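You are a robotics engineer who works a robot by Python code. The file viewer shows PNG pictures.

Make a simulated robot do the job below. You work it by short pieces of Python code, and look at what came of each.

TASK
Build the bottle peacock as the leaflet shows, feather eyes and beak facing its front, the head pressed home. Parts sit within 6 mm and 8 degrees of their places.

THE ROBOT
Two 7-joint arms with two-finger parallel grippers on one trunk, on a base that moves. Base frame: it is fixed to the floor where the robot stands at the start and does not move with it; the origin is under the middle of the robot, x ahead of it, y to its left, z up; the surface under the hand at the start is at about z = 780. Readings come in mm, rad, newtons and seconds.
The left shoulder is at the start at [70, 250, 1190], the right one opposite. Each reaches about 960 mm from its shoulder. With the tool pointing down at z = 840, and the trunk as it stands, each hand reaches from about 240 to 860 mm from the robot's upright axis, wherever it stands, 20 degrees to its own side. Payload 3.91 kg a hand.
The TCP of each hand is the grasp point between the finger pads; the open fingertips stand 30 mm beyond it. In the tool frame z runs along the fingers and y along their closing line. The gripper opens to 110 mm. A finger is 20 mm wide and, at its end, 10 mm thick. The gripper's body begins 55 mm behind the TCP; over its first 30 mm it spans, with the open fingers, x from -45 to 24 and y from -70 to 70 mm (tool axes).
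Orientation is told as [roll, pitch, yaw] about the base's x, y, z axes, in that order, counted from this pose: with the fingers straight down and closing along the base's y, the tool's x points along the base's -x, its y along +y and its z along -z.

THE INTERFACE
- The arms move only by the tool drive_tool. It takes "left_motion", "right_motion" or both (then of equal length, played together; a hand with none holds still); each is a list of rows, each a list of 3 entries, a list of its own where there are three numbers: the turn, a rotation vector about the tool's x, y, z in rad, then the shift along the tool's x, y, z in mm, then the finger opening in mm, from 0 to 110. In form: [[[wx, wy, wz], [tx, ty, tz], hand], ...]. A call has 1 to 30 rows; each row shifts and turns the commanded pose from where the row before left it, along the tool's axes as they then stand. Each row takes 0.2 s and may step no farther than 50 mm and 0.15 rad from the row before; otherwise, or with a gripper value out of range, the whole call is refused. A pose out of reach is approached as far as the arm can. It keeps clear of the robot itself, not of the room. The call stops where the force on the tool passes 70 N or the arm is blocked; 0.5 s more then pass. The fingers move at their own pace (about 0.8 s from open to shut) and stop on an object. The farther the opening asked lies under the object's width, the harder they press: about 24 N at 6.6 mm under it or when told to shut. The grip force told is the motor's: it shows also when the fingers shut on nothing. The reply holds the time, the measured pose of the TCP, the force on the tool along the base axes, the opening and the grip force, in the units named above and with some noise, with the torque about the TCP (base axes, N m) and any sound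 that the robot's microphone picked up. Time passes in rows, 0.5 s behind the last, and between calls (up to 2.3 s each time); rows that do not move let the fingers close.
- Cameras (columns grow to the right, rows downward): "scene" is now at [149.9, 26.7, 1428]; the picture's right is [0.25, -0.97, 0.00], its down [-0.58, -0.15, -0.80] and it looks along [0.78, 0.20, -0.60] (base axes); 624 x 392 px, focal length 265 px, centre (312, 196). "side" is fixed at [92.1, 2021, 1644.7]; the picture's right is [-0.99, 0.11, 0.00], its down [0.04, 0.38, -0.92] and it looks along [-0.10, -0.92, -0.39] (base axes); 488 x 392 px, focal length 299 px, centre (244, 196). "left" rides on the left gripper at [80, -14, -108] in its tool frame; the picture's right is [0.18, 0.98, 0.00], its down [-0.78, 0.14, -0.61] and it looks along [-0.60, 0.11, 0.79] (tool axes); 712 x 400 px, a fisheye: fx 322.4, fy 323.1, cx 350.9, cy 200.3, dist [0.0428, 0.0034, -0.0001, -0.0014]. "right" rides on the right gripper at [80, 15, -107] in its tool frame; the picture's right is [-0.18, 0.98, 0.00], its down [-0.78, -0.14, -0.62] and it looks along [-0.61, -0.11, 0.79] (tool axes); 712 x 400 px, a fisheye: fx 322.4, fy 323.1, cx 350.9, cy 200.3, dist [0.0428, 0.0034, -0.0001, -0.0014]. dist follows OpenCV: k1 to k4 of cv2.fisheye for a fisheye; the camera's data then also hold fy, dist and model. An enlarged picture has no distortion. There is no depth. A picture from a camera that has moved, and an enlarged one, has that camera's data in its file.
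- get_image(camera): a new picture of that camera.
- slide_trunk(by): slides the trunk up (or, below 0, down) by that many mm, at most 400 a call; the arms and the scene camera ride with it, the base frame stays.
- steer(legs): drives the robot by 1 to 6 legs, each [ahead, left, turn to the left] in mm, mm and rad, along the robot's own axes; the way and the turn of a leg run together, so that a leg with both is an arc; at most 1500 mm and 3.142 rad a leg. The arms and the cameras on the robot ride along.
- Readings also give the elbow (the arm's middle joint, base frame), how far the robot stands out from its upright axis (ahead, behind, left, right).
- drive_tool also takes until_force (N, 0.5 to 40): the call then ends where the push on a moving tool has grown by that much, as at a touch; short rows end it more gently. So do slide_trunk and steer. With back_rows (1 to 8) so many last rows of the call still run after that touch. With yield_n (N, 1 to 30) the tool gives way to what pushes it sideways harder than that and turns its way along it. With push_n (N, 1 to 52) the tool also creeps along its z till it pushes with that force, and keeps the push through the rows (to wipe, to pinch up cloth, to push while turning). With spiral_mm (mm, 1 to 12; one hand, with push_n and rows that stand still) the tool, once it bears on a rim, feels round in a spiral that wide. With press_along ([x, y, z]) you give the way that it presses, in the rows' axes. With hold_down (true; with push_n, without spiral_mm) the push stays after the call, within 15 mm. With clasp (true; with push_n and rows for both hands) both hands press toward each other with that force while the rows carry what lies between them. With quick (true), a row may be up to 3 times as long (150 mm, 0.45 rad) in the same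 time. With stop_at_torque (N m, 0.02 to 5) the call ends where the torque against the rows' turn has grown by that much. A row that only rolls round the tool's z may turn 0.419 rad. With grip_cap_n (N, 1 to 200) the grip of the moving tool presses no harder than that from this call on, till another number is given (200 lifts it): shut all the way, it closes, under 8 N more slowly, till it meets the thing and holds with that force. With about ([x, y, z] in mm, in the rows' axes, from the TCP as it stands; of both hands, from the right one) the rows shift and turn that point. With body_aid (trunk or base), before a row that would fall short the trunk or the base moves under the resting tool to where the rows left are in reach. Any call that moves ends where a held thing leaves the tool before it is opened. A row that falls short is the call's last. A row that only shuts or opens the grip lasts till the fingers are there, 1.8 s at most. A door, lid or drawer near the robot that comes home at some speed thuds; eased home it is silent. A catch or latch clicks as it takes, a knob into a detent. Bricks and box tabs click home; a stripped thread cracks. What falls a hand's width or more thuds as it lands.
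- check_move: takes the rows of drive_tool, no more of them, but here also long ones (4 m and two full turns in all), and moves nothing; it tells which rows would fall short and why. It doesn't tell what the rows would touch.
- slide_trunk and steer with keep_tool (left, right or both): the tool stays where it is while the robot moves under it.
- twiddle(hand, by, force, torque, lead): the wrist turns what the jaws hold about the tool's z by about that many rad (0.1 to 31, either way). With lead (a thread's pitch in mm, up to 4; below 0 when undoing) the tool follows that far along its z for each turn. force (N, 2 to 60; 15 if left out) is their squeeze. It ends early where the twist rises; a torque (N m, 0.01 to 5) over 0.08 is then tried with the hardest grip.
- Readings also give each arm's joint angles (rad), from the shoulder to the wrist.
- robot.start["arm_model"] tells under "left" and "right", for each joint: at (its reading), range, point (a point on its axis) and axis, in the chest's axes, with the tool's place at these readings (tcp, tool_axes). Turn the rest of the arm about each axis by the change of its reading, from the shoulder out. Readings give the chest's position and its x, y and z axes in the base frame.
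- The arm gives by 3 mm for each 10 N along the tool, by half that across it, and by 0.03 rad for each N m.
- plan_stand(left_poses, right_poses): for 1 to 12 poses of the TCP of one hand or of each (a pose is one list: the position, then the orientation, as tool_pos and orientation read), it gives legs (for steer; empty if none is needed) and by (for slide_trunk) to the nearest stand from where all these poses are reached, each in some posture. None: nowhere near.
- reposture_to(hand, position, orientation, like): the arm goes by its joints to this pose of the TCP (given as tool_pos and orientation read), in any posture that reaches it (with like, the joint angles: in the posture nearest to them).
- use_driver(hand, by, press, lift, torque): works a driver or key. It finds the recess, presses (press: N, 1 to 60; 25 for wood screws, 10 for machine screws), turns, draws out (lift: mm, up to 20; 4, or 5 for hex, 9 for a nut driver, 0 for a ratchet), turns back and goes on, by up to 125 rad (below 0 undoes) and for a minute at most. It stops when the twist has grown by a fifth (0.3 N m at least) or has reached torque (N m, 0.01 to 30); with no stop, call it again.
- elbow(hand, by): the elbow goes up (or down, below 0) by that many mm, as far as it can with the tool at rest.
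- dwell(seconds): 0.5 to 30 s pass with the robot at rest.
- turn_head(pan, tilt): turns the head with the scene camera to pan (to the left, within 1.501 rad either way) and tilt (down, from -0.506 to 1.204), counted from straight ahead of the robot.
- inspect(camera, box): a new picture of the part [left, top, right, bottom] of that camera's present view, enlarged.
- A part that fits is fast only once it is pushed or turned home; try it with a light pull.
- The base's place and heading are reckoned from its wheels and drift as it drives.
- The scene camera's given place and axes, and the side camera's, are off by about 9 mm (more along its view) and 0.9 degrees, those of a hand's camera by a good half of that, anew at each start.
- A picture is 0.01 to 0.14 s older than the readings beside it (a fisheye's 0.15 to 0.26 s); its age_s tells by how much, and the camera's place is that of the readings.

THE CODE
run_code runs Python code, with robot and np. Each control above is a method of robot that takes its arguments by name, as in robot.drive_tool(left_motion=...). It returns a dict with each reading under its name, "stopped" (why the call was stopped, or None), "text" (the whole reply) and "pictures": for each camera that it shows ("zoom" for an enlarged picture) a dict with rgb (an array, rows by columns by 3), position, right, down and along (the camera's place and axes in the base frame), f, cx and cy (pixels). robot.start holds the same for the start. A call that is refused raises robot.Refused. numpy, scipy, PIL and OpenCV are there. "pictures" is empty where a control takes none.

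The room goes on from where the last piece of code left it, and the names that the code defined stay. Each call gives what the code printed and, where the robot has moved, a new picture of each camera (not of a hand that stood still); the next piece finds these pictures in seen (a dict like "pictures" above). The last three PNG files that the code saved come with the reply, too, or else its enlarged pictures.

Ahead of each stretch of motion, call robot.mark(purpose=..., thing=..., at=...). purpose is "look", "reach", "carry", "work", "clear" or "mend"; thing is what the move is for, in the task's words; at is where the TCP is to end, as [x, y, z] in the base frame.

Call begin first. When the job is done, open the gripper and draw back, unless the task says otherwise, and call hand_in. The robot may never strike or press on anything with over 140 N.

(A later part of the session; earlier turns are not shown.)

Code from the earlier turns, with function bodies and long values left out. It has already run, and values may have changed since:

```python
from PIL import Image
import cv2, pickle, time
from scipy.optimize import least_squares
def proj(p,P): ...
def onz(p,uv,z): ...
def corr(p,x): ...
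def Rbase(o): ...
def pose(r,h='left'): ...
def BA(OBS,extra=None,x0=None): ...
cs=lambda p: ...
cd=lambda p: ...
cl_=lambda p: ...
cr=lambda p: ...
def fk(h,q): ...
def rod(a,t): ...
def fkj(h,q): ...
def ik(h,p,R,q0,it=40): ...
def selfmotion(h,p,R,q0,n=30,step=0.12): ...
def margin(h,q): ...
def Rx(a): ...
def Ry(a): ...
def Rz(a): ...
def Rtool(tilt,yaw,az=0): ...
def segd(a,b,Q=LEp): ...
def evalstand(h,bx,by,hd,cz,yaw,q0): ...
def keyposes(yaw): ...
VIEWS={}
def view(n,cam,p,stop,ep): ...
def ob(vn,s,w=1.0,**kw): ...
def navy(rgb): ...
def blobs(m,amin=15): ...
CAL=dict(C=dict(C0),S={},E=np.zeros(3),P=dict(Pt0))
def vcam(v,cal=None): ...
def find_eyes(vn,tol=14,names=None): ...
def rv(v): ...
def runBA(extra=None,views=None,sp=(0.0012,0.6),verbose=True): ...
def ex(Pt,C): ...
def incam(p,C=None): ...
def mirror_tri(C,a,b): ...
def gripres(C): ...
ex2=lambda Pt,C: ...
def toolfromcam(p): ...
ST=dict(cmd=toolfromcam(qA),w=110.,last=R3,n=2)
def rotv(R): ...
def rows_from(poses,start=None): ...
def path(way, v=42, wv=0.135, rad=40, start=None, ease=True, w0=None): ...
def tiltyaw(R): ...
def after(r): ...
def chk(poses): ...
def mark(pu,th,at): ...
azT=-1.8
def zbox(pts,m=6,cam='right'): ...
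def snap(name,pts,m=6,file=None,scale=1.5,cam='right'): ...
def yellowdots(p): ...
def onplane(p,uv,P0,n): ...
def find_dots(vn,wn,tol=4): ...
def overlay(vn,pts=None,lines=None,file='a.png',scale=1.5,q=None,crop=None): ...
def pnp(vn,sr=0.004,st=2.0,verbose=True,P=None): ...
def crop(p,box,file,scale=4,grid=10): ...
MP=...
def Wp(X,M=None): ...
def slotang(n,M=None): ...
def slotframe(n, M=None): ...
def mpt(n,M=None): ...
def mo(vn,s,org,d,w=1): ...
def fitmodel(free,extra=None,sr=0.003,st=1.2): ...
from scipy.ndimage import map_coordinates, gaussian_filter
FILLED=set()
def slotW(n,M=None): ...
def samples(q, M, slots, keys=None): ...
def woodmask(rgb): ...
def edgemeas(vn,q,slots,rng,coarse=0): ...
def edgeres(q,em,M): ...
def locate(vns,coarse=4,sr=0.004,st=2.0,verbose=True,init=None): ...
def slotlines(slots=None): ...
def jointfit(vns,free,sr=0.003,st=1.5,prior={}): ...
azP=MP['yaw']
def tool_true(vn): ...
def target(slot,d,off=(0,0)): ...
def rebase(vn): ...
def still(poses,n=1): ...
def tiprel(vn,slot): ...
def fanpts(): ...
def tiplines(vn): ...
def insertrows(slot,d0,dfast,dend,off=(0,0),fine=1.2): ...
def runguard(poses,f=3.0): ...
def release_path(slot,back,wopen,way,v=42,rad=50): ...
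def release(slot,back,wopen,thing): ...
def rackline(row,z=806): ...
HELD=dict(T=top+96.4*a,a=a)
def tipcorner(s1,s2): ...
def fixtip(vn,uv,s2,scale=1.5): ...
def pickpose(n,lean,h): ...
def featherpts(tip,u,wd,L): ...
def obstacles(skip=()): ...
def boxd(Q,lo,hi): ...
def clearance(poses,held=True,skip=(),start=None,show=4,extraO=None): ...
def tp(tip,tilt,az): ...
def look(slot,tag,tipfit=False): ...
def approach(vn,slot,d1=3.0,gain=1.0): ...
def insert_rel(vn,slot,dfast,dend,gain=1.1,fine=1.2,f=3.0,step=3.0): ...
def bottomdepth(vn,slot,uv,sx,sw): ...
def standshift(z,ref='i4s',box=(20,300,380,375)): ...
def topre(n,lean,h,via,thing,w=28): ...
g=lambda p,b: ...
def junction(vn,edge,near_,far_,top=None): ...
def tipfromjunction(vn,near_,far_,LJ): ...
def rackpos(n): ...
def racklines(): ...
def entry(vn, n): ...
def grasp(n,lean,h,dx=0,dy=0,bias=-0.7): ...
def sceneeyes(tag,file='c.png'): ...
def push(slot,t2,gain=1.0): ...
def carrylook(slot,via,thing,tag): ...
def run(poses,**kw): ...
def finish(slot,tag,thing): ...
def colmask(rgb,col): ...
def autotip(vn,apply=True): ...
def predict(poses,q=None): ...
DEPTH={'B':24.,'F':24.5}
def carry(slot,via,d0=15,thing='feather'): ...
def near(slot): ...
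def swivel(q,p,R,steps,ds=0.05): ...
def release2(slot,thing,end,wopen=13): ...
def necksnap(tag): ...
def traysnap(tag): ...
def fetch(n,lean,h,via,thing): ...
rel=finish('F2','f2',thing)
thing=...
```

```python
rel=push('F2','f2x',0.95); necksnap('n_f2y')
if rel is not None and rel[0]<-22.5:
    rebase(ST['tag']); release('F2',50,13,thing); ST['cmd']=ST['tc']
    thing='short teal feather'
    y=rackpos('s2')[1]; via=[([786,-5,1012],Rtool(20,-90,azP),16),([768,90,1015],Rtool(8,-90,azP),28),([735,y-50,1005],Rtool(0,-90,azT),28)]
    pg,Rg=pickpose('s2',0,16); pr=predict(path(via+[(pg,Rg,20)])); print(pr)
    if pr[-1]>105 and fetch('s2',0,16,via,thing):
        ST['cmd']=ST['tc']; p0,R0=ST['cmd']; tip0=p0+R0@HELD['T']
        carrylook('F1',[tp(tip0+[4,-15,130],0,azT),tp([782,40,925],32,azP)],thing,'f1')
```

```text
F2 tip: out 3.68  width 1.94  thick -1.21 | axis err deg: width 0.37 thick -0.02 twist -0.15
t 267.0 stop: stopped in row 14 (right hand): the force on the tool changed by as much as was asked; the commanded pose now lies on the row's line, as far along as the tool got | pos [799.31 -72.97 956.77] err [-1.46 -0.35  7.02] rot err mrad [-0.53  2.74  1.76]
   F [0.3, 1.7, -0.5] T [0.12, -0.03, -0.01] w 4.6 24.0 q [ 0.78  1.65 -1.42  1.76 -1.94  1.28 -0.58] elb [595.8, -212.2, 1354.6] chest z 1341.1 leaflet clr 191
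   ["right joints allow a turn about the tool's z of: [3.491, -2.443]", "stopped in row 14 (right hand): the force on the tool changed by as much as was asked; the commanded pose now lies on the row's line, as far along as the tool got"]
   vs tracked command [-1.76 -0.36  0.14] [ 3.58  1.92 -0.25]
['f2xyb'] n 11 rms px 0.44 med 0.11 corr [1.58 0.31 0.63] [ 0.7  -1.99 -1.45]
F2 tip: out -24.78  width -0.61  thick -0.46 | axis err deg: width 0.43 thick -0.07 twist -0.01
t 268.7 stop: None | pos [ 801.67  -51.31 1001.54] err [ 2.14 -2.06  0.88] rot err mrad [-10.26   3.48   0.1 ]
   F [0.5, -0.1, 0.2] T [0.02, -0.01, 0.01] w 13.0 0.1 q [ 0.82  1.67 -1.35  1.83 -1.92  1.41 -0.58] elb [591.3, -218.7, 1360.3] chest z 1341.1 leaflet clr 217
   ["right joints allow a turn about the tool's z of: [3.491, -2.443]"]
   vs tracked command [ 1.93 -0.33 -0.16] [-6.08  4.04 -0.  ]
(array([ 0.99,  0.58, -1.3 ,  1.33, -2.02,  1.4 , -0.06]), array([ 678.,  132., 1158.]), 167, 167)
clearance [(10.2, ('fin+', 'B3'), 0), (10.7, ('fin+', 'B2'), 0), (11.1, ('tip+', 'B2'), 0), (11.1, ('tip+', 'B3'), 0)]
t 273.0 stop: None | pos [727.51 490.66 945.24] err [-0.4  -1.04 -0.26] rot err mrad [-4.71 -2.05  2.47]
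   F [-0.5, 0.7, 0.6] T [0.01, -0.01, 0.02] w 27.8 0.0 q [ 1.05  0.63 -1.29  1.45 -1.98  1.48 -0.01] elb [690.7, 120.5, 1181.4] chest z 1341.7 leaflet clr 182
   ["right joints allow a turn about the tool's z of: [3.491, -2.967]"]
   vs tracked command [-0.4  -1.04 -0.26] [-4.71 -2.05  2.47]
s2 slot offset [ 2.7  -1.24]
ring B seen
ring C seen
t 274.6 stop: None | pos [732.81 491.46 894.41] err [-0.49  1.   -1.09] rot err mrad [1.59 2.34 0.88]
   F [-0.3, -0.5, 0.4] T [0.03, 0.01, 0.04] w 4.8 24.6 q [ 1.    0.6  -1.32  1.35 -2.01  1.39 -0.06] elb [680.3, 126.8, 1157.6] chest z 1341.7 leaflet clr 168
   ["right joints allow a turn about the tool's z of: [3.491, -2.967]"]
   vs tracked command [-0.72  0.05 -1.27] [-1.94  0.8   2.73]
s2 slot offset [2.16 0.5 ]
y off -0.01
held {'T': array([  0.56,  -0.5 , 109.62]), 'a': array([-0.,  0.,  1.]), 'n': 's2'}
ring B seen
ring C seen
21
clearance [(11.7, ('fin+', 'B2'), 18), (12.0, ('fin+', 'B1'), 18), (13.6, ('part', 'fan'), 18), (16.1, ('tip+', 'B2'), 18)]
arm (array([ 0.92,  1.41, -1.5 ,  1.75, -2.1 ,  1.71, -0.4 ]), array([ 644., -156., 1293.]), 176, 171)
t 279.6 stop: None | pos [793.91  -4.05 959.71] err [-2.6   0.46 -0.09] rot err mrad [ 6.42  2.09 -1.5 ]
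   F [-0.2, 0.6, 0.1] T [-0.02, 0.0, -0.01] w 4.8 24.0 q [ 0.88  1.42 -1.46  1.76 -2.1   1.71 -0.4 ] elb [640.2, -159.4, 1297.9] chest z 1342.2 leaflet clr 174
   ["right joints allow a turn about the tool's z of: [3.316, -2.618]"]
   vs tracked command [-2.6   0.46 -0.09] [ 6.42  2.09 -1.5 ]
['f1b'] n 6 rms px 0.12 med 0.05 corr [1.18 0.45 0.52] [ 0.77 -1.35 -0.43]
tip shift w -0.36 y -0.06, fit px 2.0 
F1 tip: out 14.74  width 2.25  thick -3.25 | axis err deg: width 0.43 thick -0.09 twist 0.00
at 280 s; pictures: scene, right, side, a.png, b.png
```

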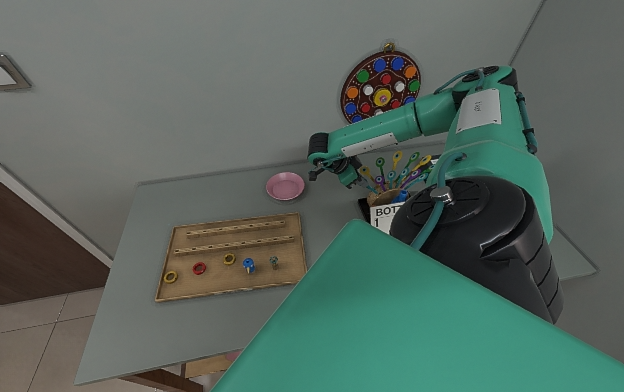

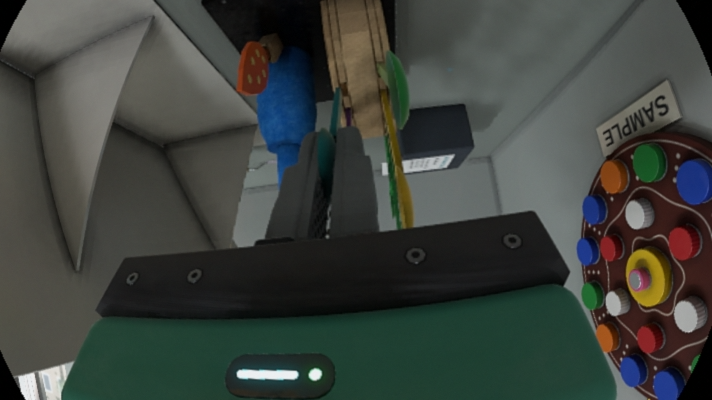

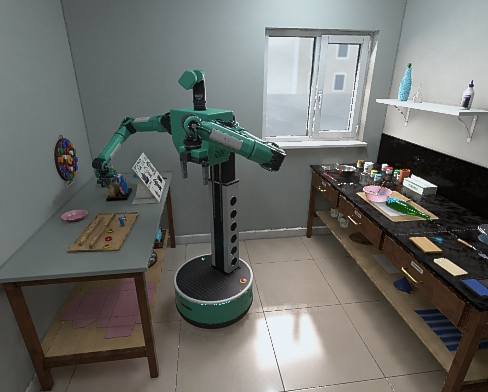

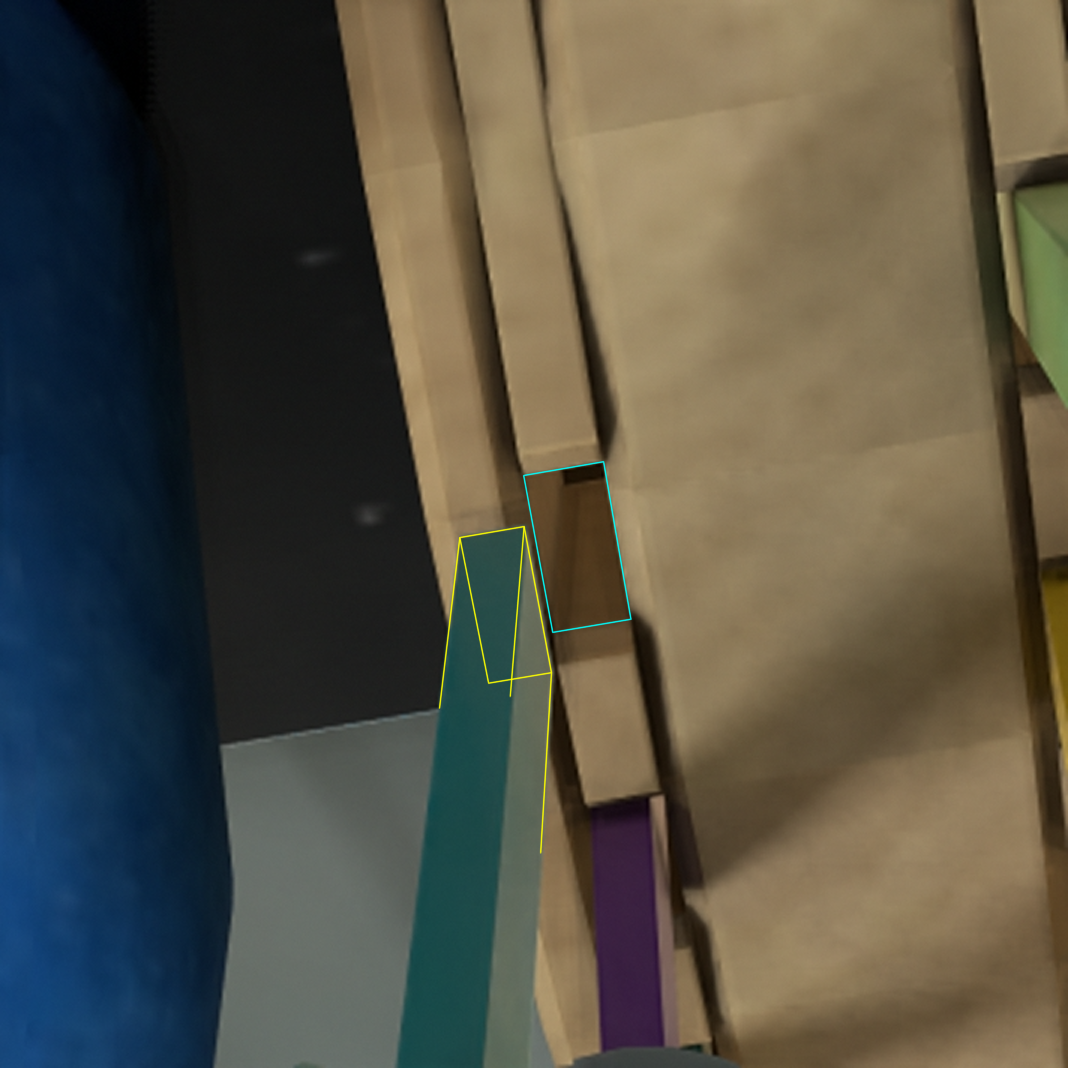

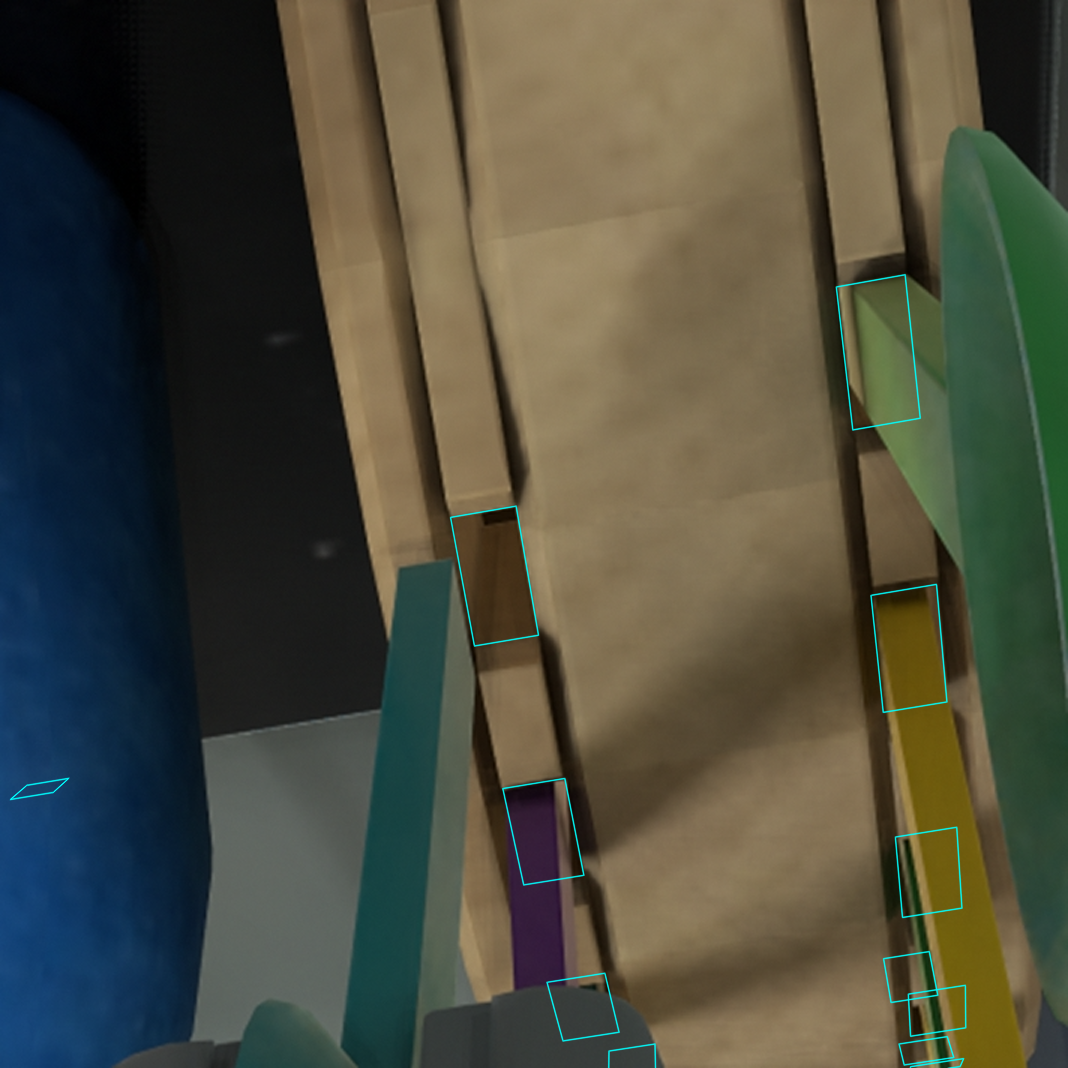

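```python
def cornerpts(slots):
    out=[]
    for s_ in slots:
        c,u,wd,ex_=slotW(s_)
        for j in (-1,1): out.append((c+wd*MP['w']/2+ex_*j*MP['t']/2,u,wd,ex_))
    return out
def locpatch(ref,vn,feats,half=2.2,search=4.5,sr=0.004,st=2.0,res=0.1):
    qr=vcam(VIEWS[ref]); stop=VIEWS[vn]['stop']; CAL['S'][stop]=np.zeros(6)
    g=lambda v:cv2.GaussianBlur(cv2.cvtColor(VIEWS[v]['p']['rgb'],cv2.COLOR_RGB2GRAY).astype(np.float32),(0,0),1.0)
    Gr,Gn=g(ref),g(vn)
    def samp(G,q,X,a,b,h):
        t=np.arange(-h,h+1e-6,res); P=X+t[:,None,None]*a+t[None,:,None]*b; uv=proj(q,P.reshape(-1,3)); return map_coordinates(G,[uv[:,1],uv[:,0]],order=1,mode='nearest').reshape(len(t),len(t)).astype(np.float32)
    for sh in (search,1.2):
        q=vcam(VIEWS[vn]); obs=[]
        for X,u,a,b in feats:
            T=samp(Gr,qr,X,a,b,half); I=samp(Gn,q,X,a,b,half+sh); M=cv2.matchTemplate(I,T,cv2.TM_CCOEFF_NORMED); i,j=np.unravel_index(M.argmax(),M.shape)
            if M.max()>0.75: obs.append((X,proj(q,X+(i*res-sh)*a+(j*res-sh)*b)[0],M.max()))
        def f(x):
            CAL['S'][stop]=x; return np.r_[(proj(vcam(VIEWS[vn]),np.array([o[0] for o in obs]))-np.array([o[1] for o in obs])).ravel()/1.0,x[:3]/sr,x[3:]/st]
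        s=least_squares(f,CAL['S'][stop],loss='cauchy' if sh<2 else 'soft_l1',x_scale=[.002]*3+[1]*3); CAL['S'][stop]=s.x
    print(vn,'patches',len(obs),'res px',np.round(np.linalg.norm(s.fun[:-6].reshape(-1,2),axis=1),1),'corr',s.x[:3]*1000,s.x[3:])
FE=cornerpts(['F1','F2','B1','B2'])
mark('work',thing,target('F1',-DEPTH['F'])[0])
approach('f1','F1',d1=3.8,gain=0.85); t2='f1x'
t,R=ST['meas']; snap(t2,[slotW('F1')[0],t+R@HELD['T']],22); snap(t2+'b',near('F1')+[slotW('B2')[0]+[8,-5,0]],10)
locpatch('f1b',t2+'b',FE); autotip(t2); tiprel(t2,'F1'); overlay(t2,lines=slotlines(['F1'])+tiplines(t2),file='a.png'); overlay(t2+'b',lines=slotlines(),file='b.png')
```

```text
F1 tip: out 14.74  width 2.25  thick -3.25 | axis err deg: width 0.43 thick -0.09 twist 0.00
t 280.5 stop: None | pos [798.39 -12.77 951.13] err [ 0.33 -0.64 -0.51] rot err mrad [-1.91  1.63 -0.45]
   F [-0.4, -0.3, -0.3] T [0.02, 0.02, -0.01] w 4.8 24.1 q [ 0.87  1.42 -1.46  1.74 -2.11  1.68 -0.41] elb [638.4, -160.5, 1291.8] chest z 1342.2 leaflet clr 172
   ["right joints allow a turn about the tool's z of: [3.316, -2.618]"]
   vs tracked command [-0.6   0.35 -1.93] [ 3.99  2.51 -1.1 ]
f1xb patches 7 res px [ 0.4  2.2 10.5  0.8  0.3  3.4  0.2] corr [ 0.08  0.15 -1.96] [-0.5   0.21 -3.28]
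tip shift w -0.04 y 0.03, fit px 0.7 
F1 tip: out 5.71  width 1.87  thick -0.61 | axis err deg: width 0.34 thick -0.24 twist 0.14
at 281 s; pictures: scene, right, side, a.png, b.png
```

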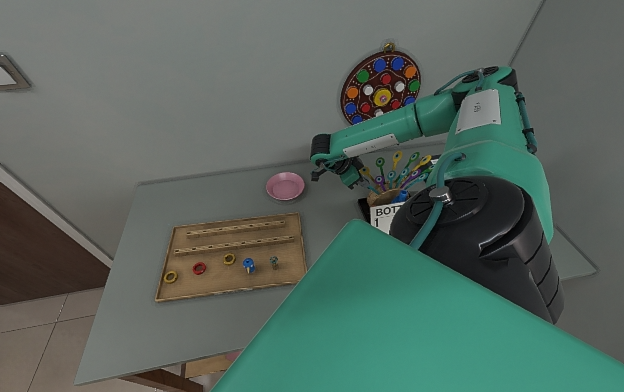

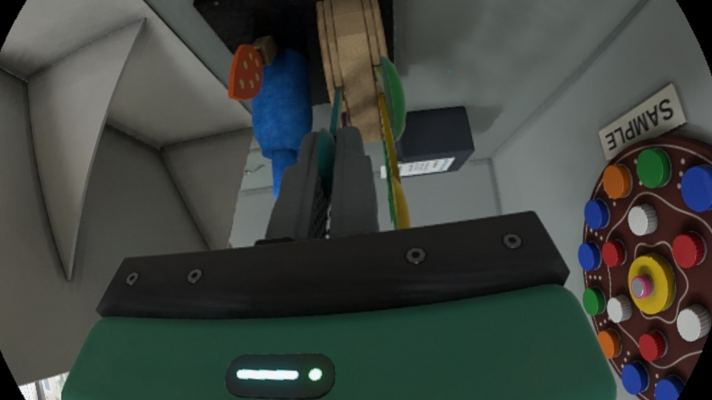

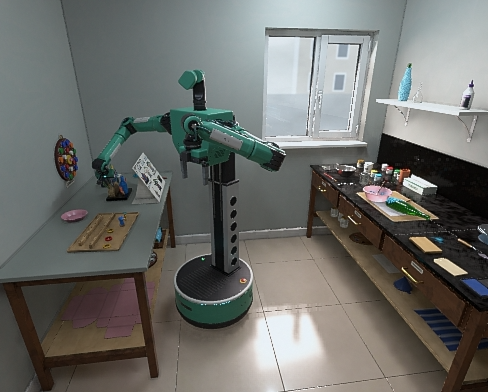

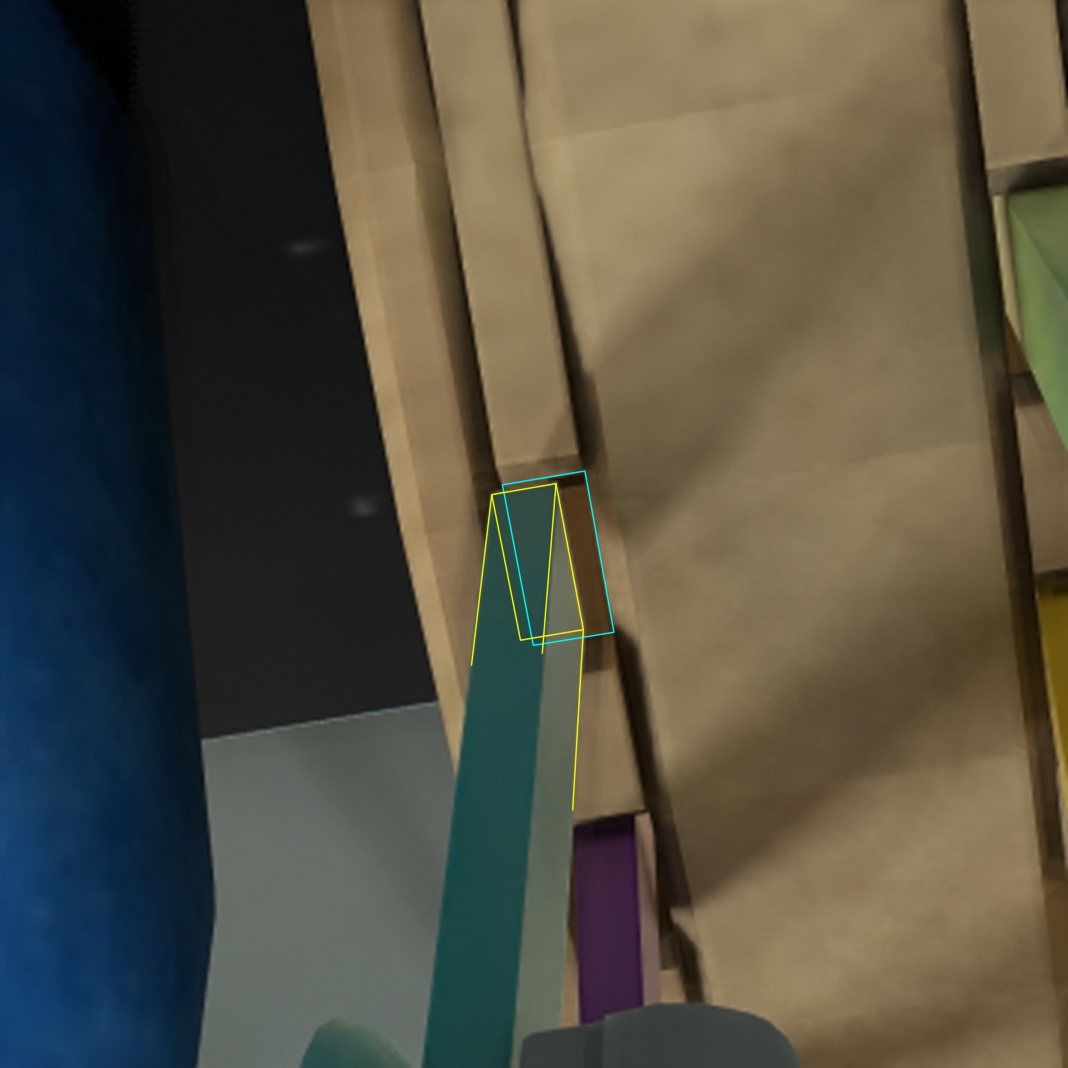

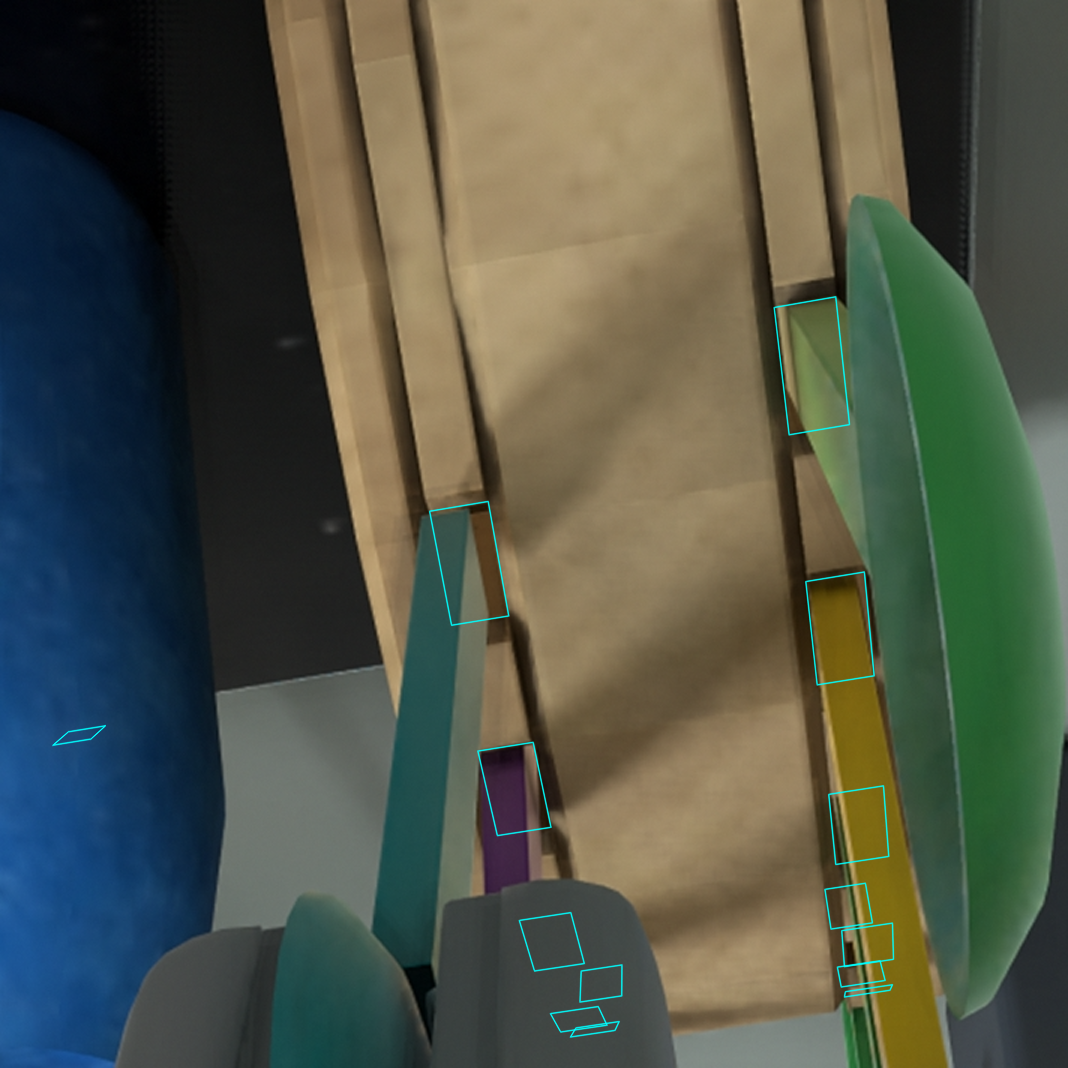

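```python
r=insert_rel('f1x','F1',-19,-30,f=4.0,gain=0.95); t3='f1xy'; FILLED.add('F1')
snap(t3+'b',near('F1')+[slotW('B2')[0]+[8,-5,0]],10); locpatch('f1xb',t3+'b',FE); tiprel(t3+'b','F1'); ST['tag']=t3+'b'
overlay(t3+'b',lines=slotlines()+tiplines(t3+'b'),file='b.png')
def montage(ims,file,cols=3,size=480):
    ims=[cv2.resize(a,(size,size),interpolation=cv2.INTER_AREA) for a in ims]
    while len(ims)%cols: ims.append(np.zeros_like(ims[0]))
    Image.fromarray(np.vstack([np.hstack(ims[i:i+cols]) for i in range(0,len(ims),cols)])).save(file)
names=[k for k in VIEWS if k.startswith(('rpres','rgs'))]; print(names)
montage([VIEWS[k]['p']['rgb'] for k in names],'c.png',4,380)
nn=[k for k in VIEWS if k.startswith('n_f')]; print(nn); montage([VIEWS[k]['p']['rgb'] for k in nn],'a.png',3,500)
```

```text
F1 tip: out 5.71  width 1.87  thick -0.61 | axis err deg: width 0.34 thick -0.24 twist 0.14
t 283.1 stop: stopped in row 11 (right hand): the force on the tool changed by as much as was asked; the commanded pose now lies on the row's line, as far along as the tool got | pos [800.28 -24.85 941.61] err [ 0.57 10.78 15.6 ] rot err mrad [-0.72 -0.8  -4.14]
   F [-1.0, 0.1, -0.7] T [0.02, 0.11, -0.09] w 4.8 23.8 q [ 0.85  1.43 -1.47  1.72 -2.12  1.65 -0.42] elb [638.1, -164.6, 1296.6] chest z 1342.2 leaflet clr 168
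   ["right joints allow a turn about the tool's z of: [3.316, -2.618]", "stopped in row 11 (right hand): the force on the tool changed by as much as was asked; the commanded pose now lies on the row's line, as far along as the tool got"]
   vs tracked command [ 0.33  0.39 -0.34] [ 2.47  2.98 -4.47]
f1xyb patches 8 res px [ 0.5  0.4 11.   0.4  0.3  0.9  0.1  6.4] corr [ 0.55  0.74 -4.47] [-0.11 -1.   -1.62]
F1 tip: out -11.59  width -0.72  thick 0.77 | axis err deg: width 0.35 thick -0.48 twist 0.16
['rpres1A', 'rpres1B', 'rpres1C', 'rgs1A', 'rgs1B', 'rgs1C', 'rpres2B', 'rpres2C', 'rgs2B', 'rgs2C']
['n_f4', 'n_f4y', 'n_f3', 'n_f3y', 'n_f2', 'n_f2y']
at 283 s; pictures: scene, right, side, b.png, c.png, a.png
```

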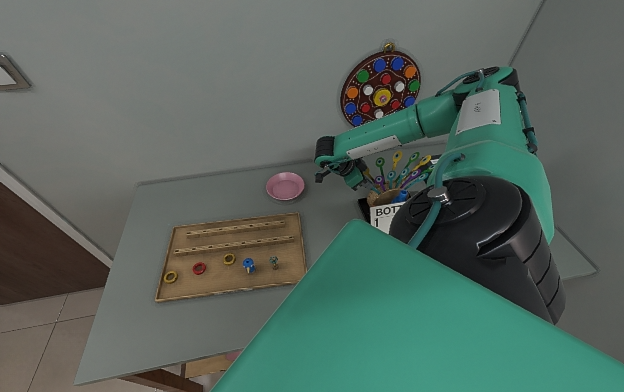

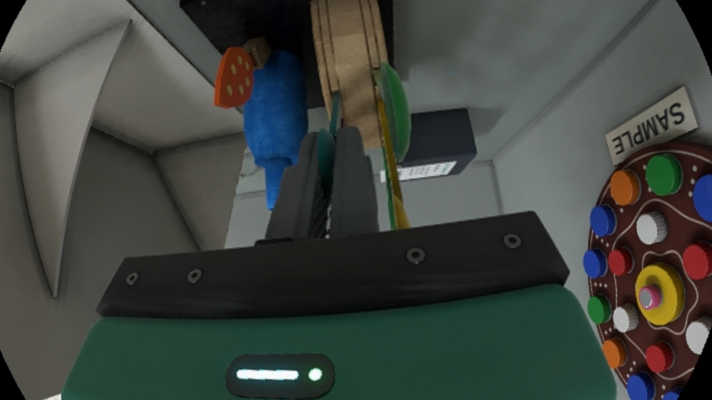

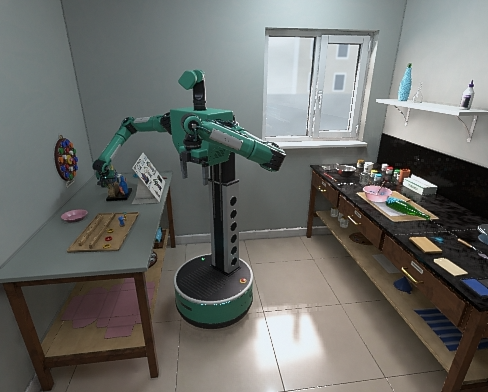

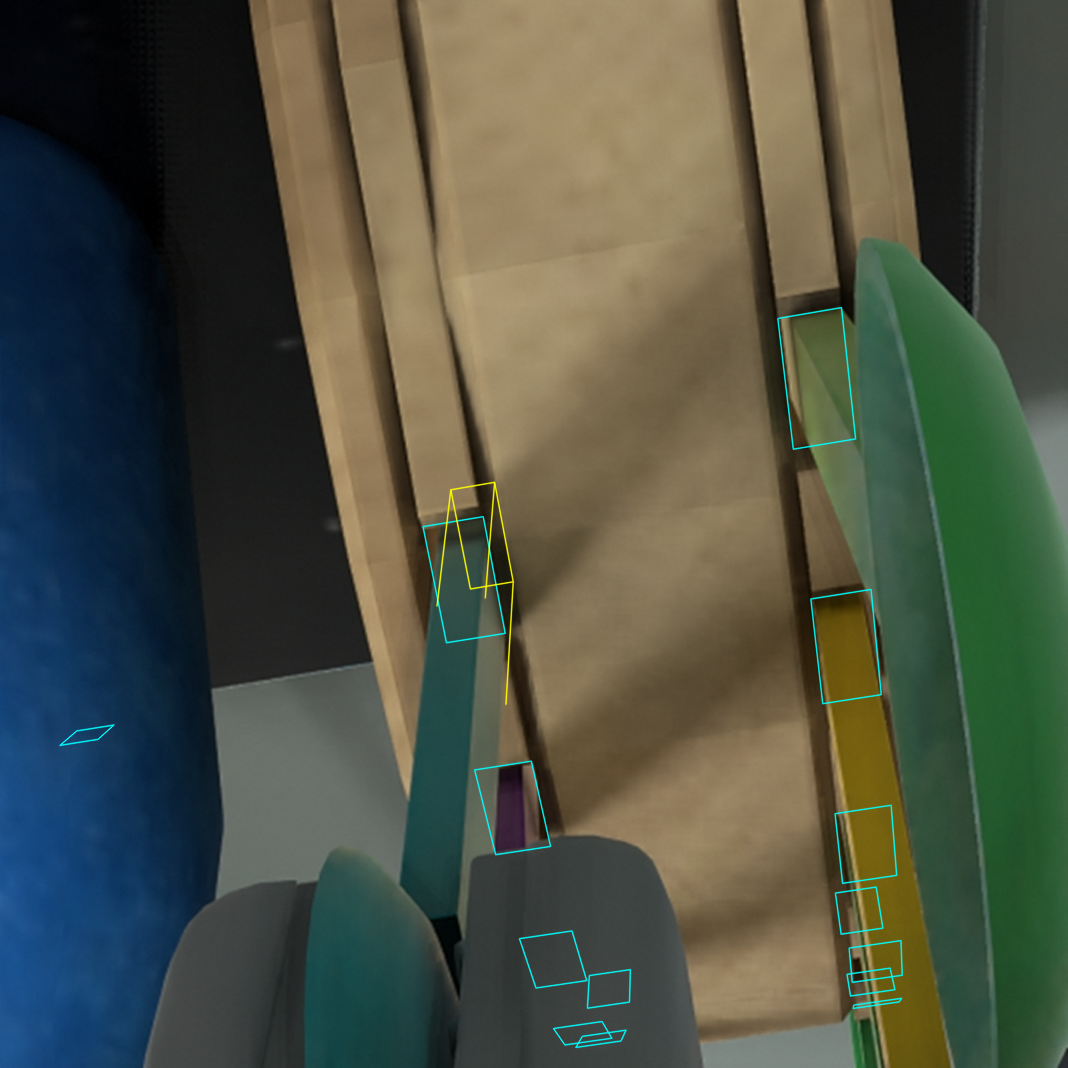

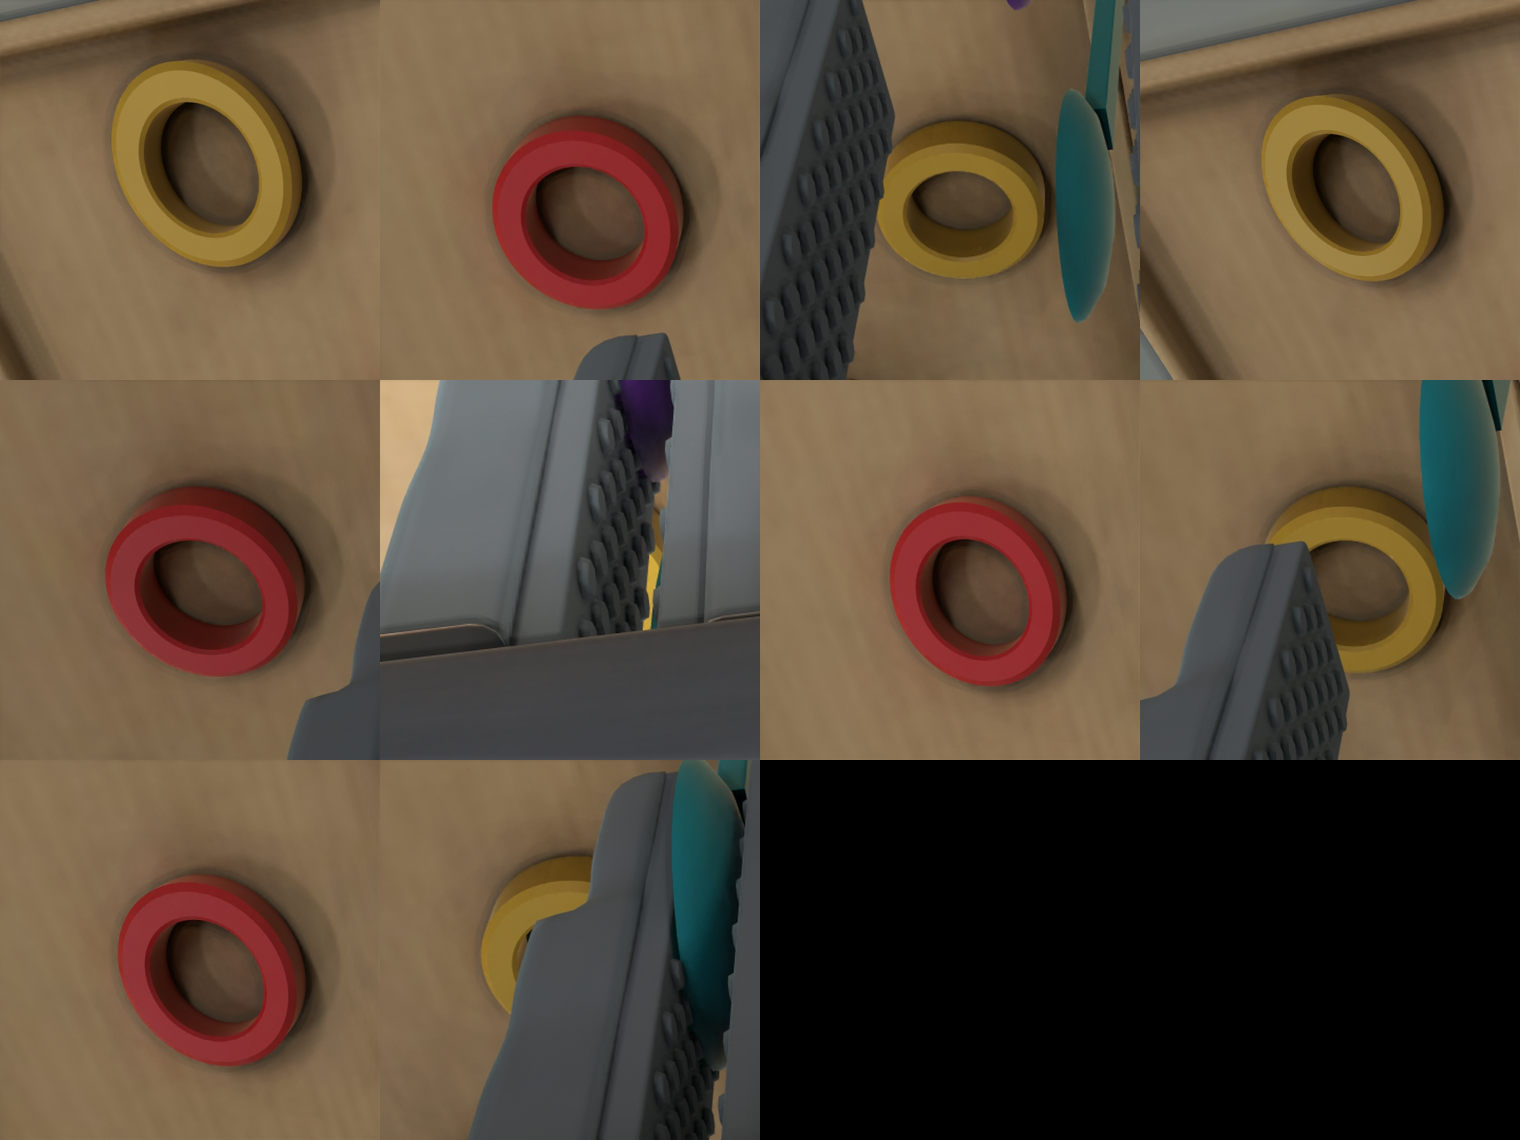

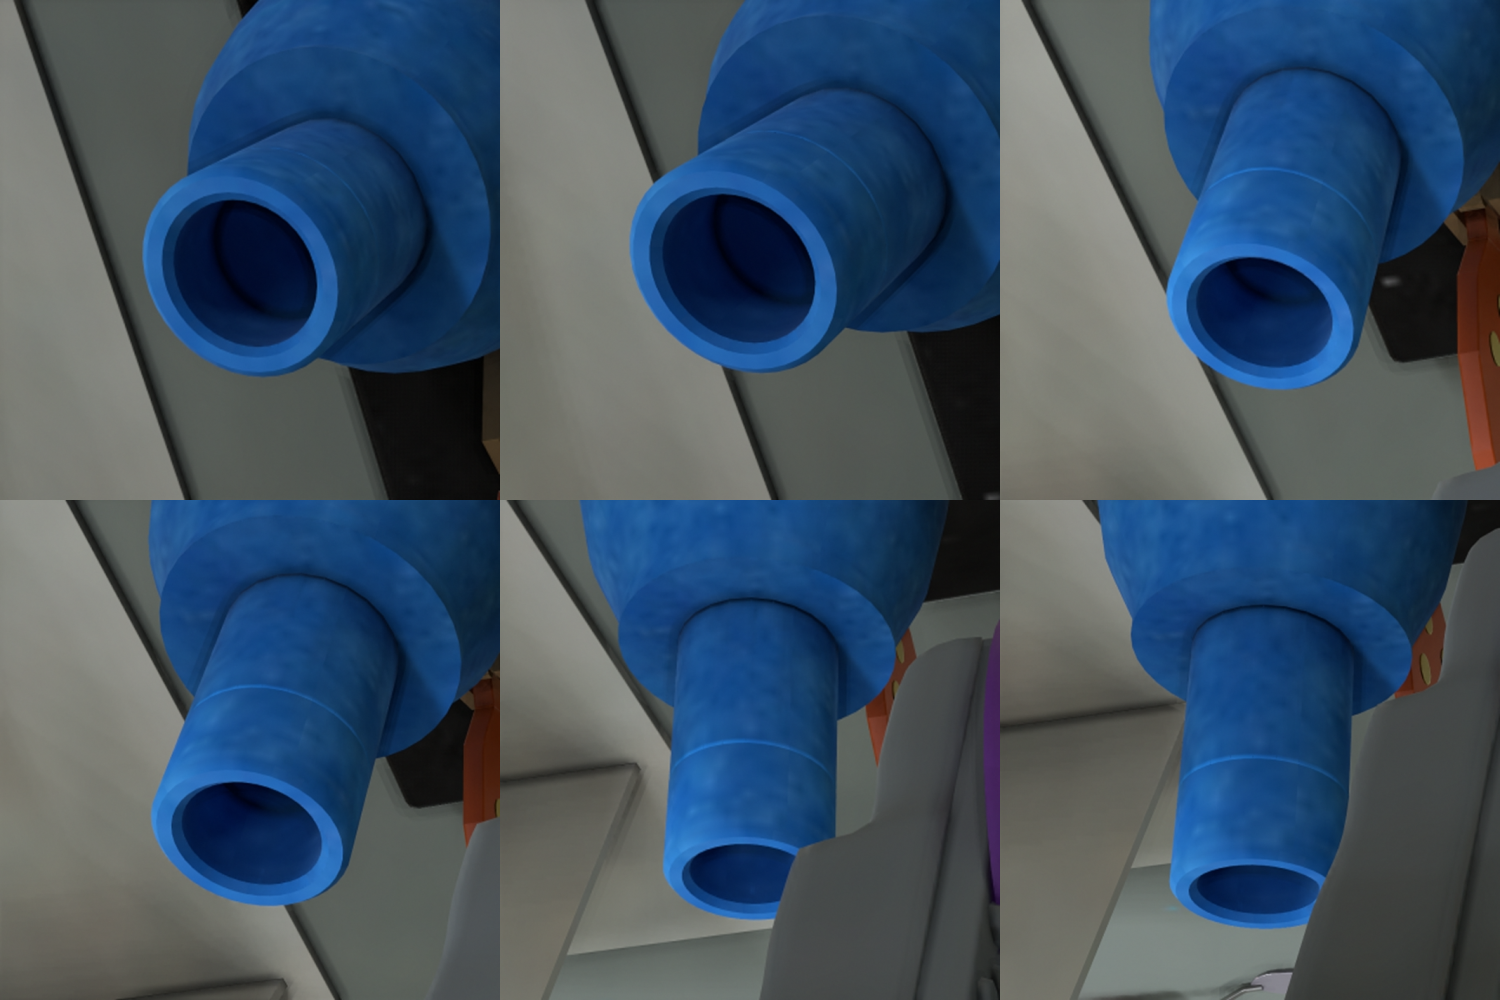

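```python
r=insert_rel(ST['tag'],'F1',-19,-30,f=4.5,gain=1.2); t4='f1xyz'
snap(t4+'b',near('F1')+[slotW('B2')[0]+[8,-5,0]],10); locpatch(ST['tag'],t4+'b',FE); tiprel(t4+'b','F1'); ST['tag']=t4+'b'
overlay(t4+'b',lines=slotlines()+tiplines(t4+'b'),file='b.png')
```

```text
F1 tip: out -11.59  width -0.72  thick 0.77 | axis err deg: width 0.35 thick -0.48 twist 0.16
t 286.0 stop: stopped in row 12 (right hand): the force on the tool changed by as much as was asked; the commanded pose now lies on the row's line, as far along as the tool got | pos [798.51 -34.27 931.14] err [-1.55  1.32  5.16] rot err mrad [ -3.79 -10.75   2.71]
   F [0.4, 0.8, 2.2] T [-0.05, -0.08, 0.06] w 4.8 23.8 q [ 0.83  1.43 -1.48  1.71 -2.13  1.62 -0.41] elb [633.7, -165.0, 1293.4] chest z 1342.2 leaflet clr 163
   ["right joints allow a turn about the tool's z of: [3.316, -2.618]", "stopped in row 12 (right hand): the force on the tool changed by as much as was asked; the commanded pose now lies on the row's line, as far along as the tool got"]
   vs tracked command [-1.04 -0.23  0.17] [-1.18 -4.29  0.92]
f1xyzb patches 8 res px [0.1 0.1 2.8 0.6 0.8 1.1 0.1 0.2] corr [ -0.     0.96 -10.4 ] [ 0.86 -0.63 -3.44]
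F1 tip: out -23.90  width -0.33  thick 0.13 | axis err deg: width 0.16 thick -0.25 twist 0.37
at 286 s; pictures: scene, right, side, b.png
```

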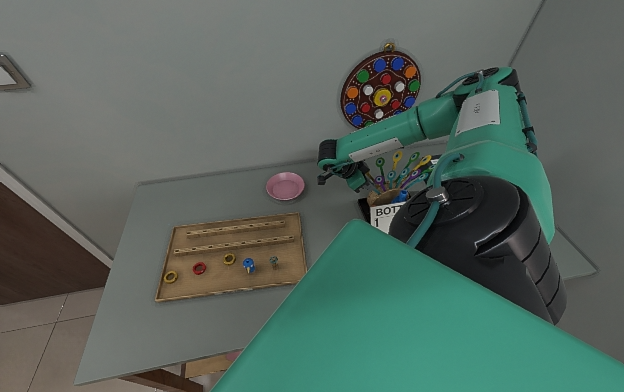

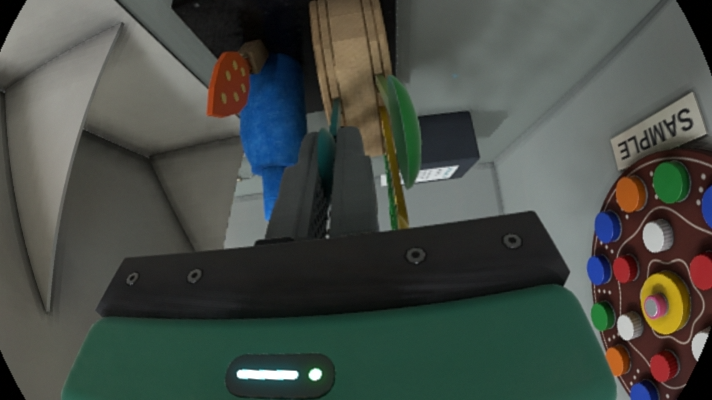

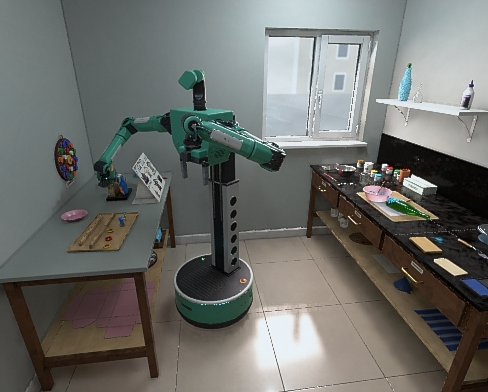

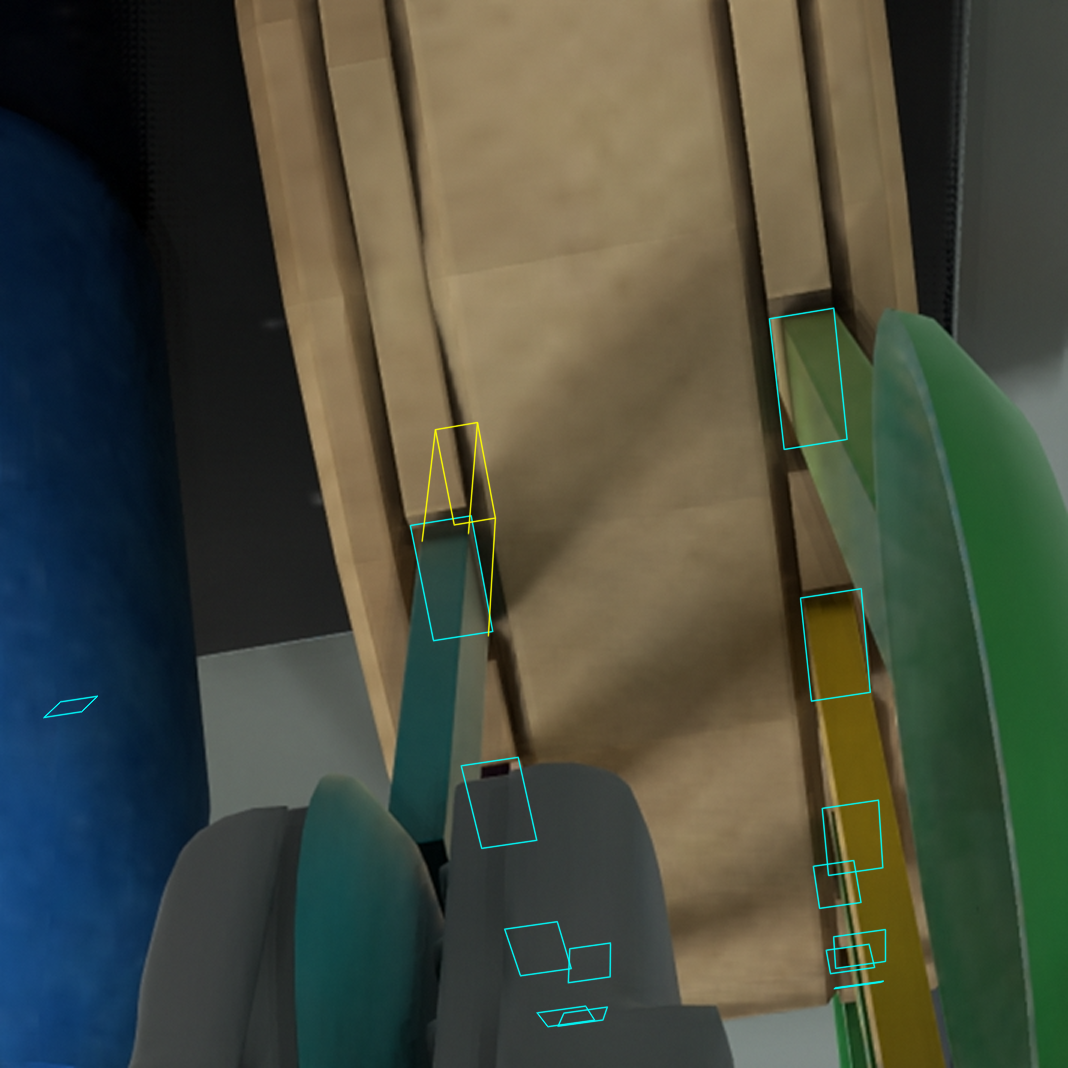

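```python
def circ(c,r,n=72,R=np.eye(3),a0=0,a1=2*np.pi):
    a=np.linspace(a0,a1,n+1); return np.array(c,float)+np.c_[r*np.cos(a),r*np.sin(a),0*a]@R.T
for k,f in [('n_f3y','a.png'),('n_f2','c.png')]:
    overlay(k,lines=[circ(Wp([0,0,MP['zN']]),r) for r in (8,10)]+[circ(Wp([0,0,892]),r) for r in (11,20)]+[circ(Wp([0,0,912]),11)],file=f)
q=vcam(VIEWS['rgs1B']); m=VIEWS['rgs1B']['p']['rgb']
c=onz(q,(205*712/380,(593-380)*712/380),794); print(c)
overlay('rgs1B',lines=[circ(c,r) for r in (12,18)]+[circ(c-[0,0,9],r) for r in (12,19)],file='b.png')
```

```text
[669.9  524.59 794.  ]
at 286 s; pictures: a.png, c.png, b.png
```

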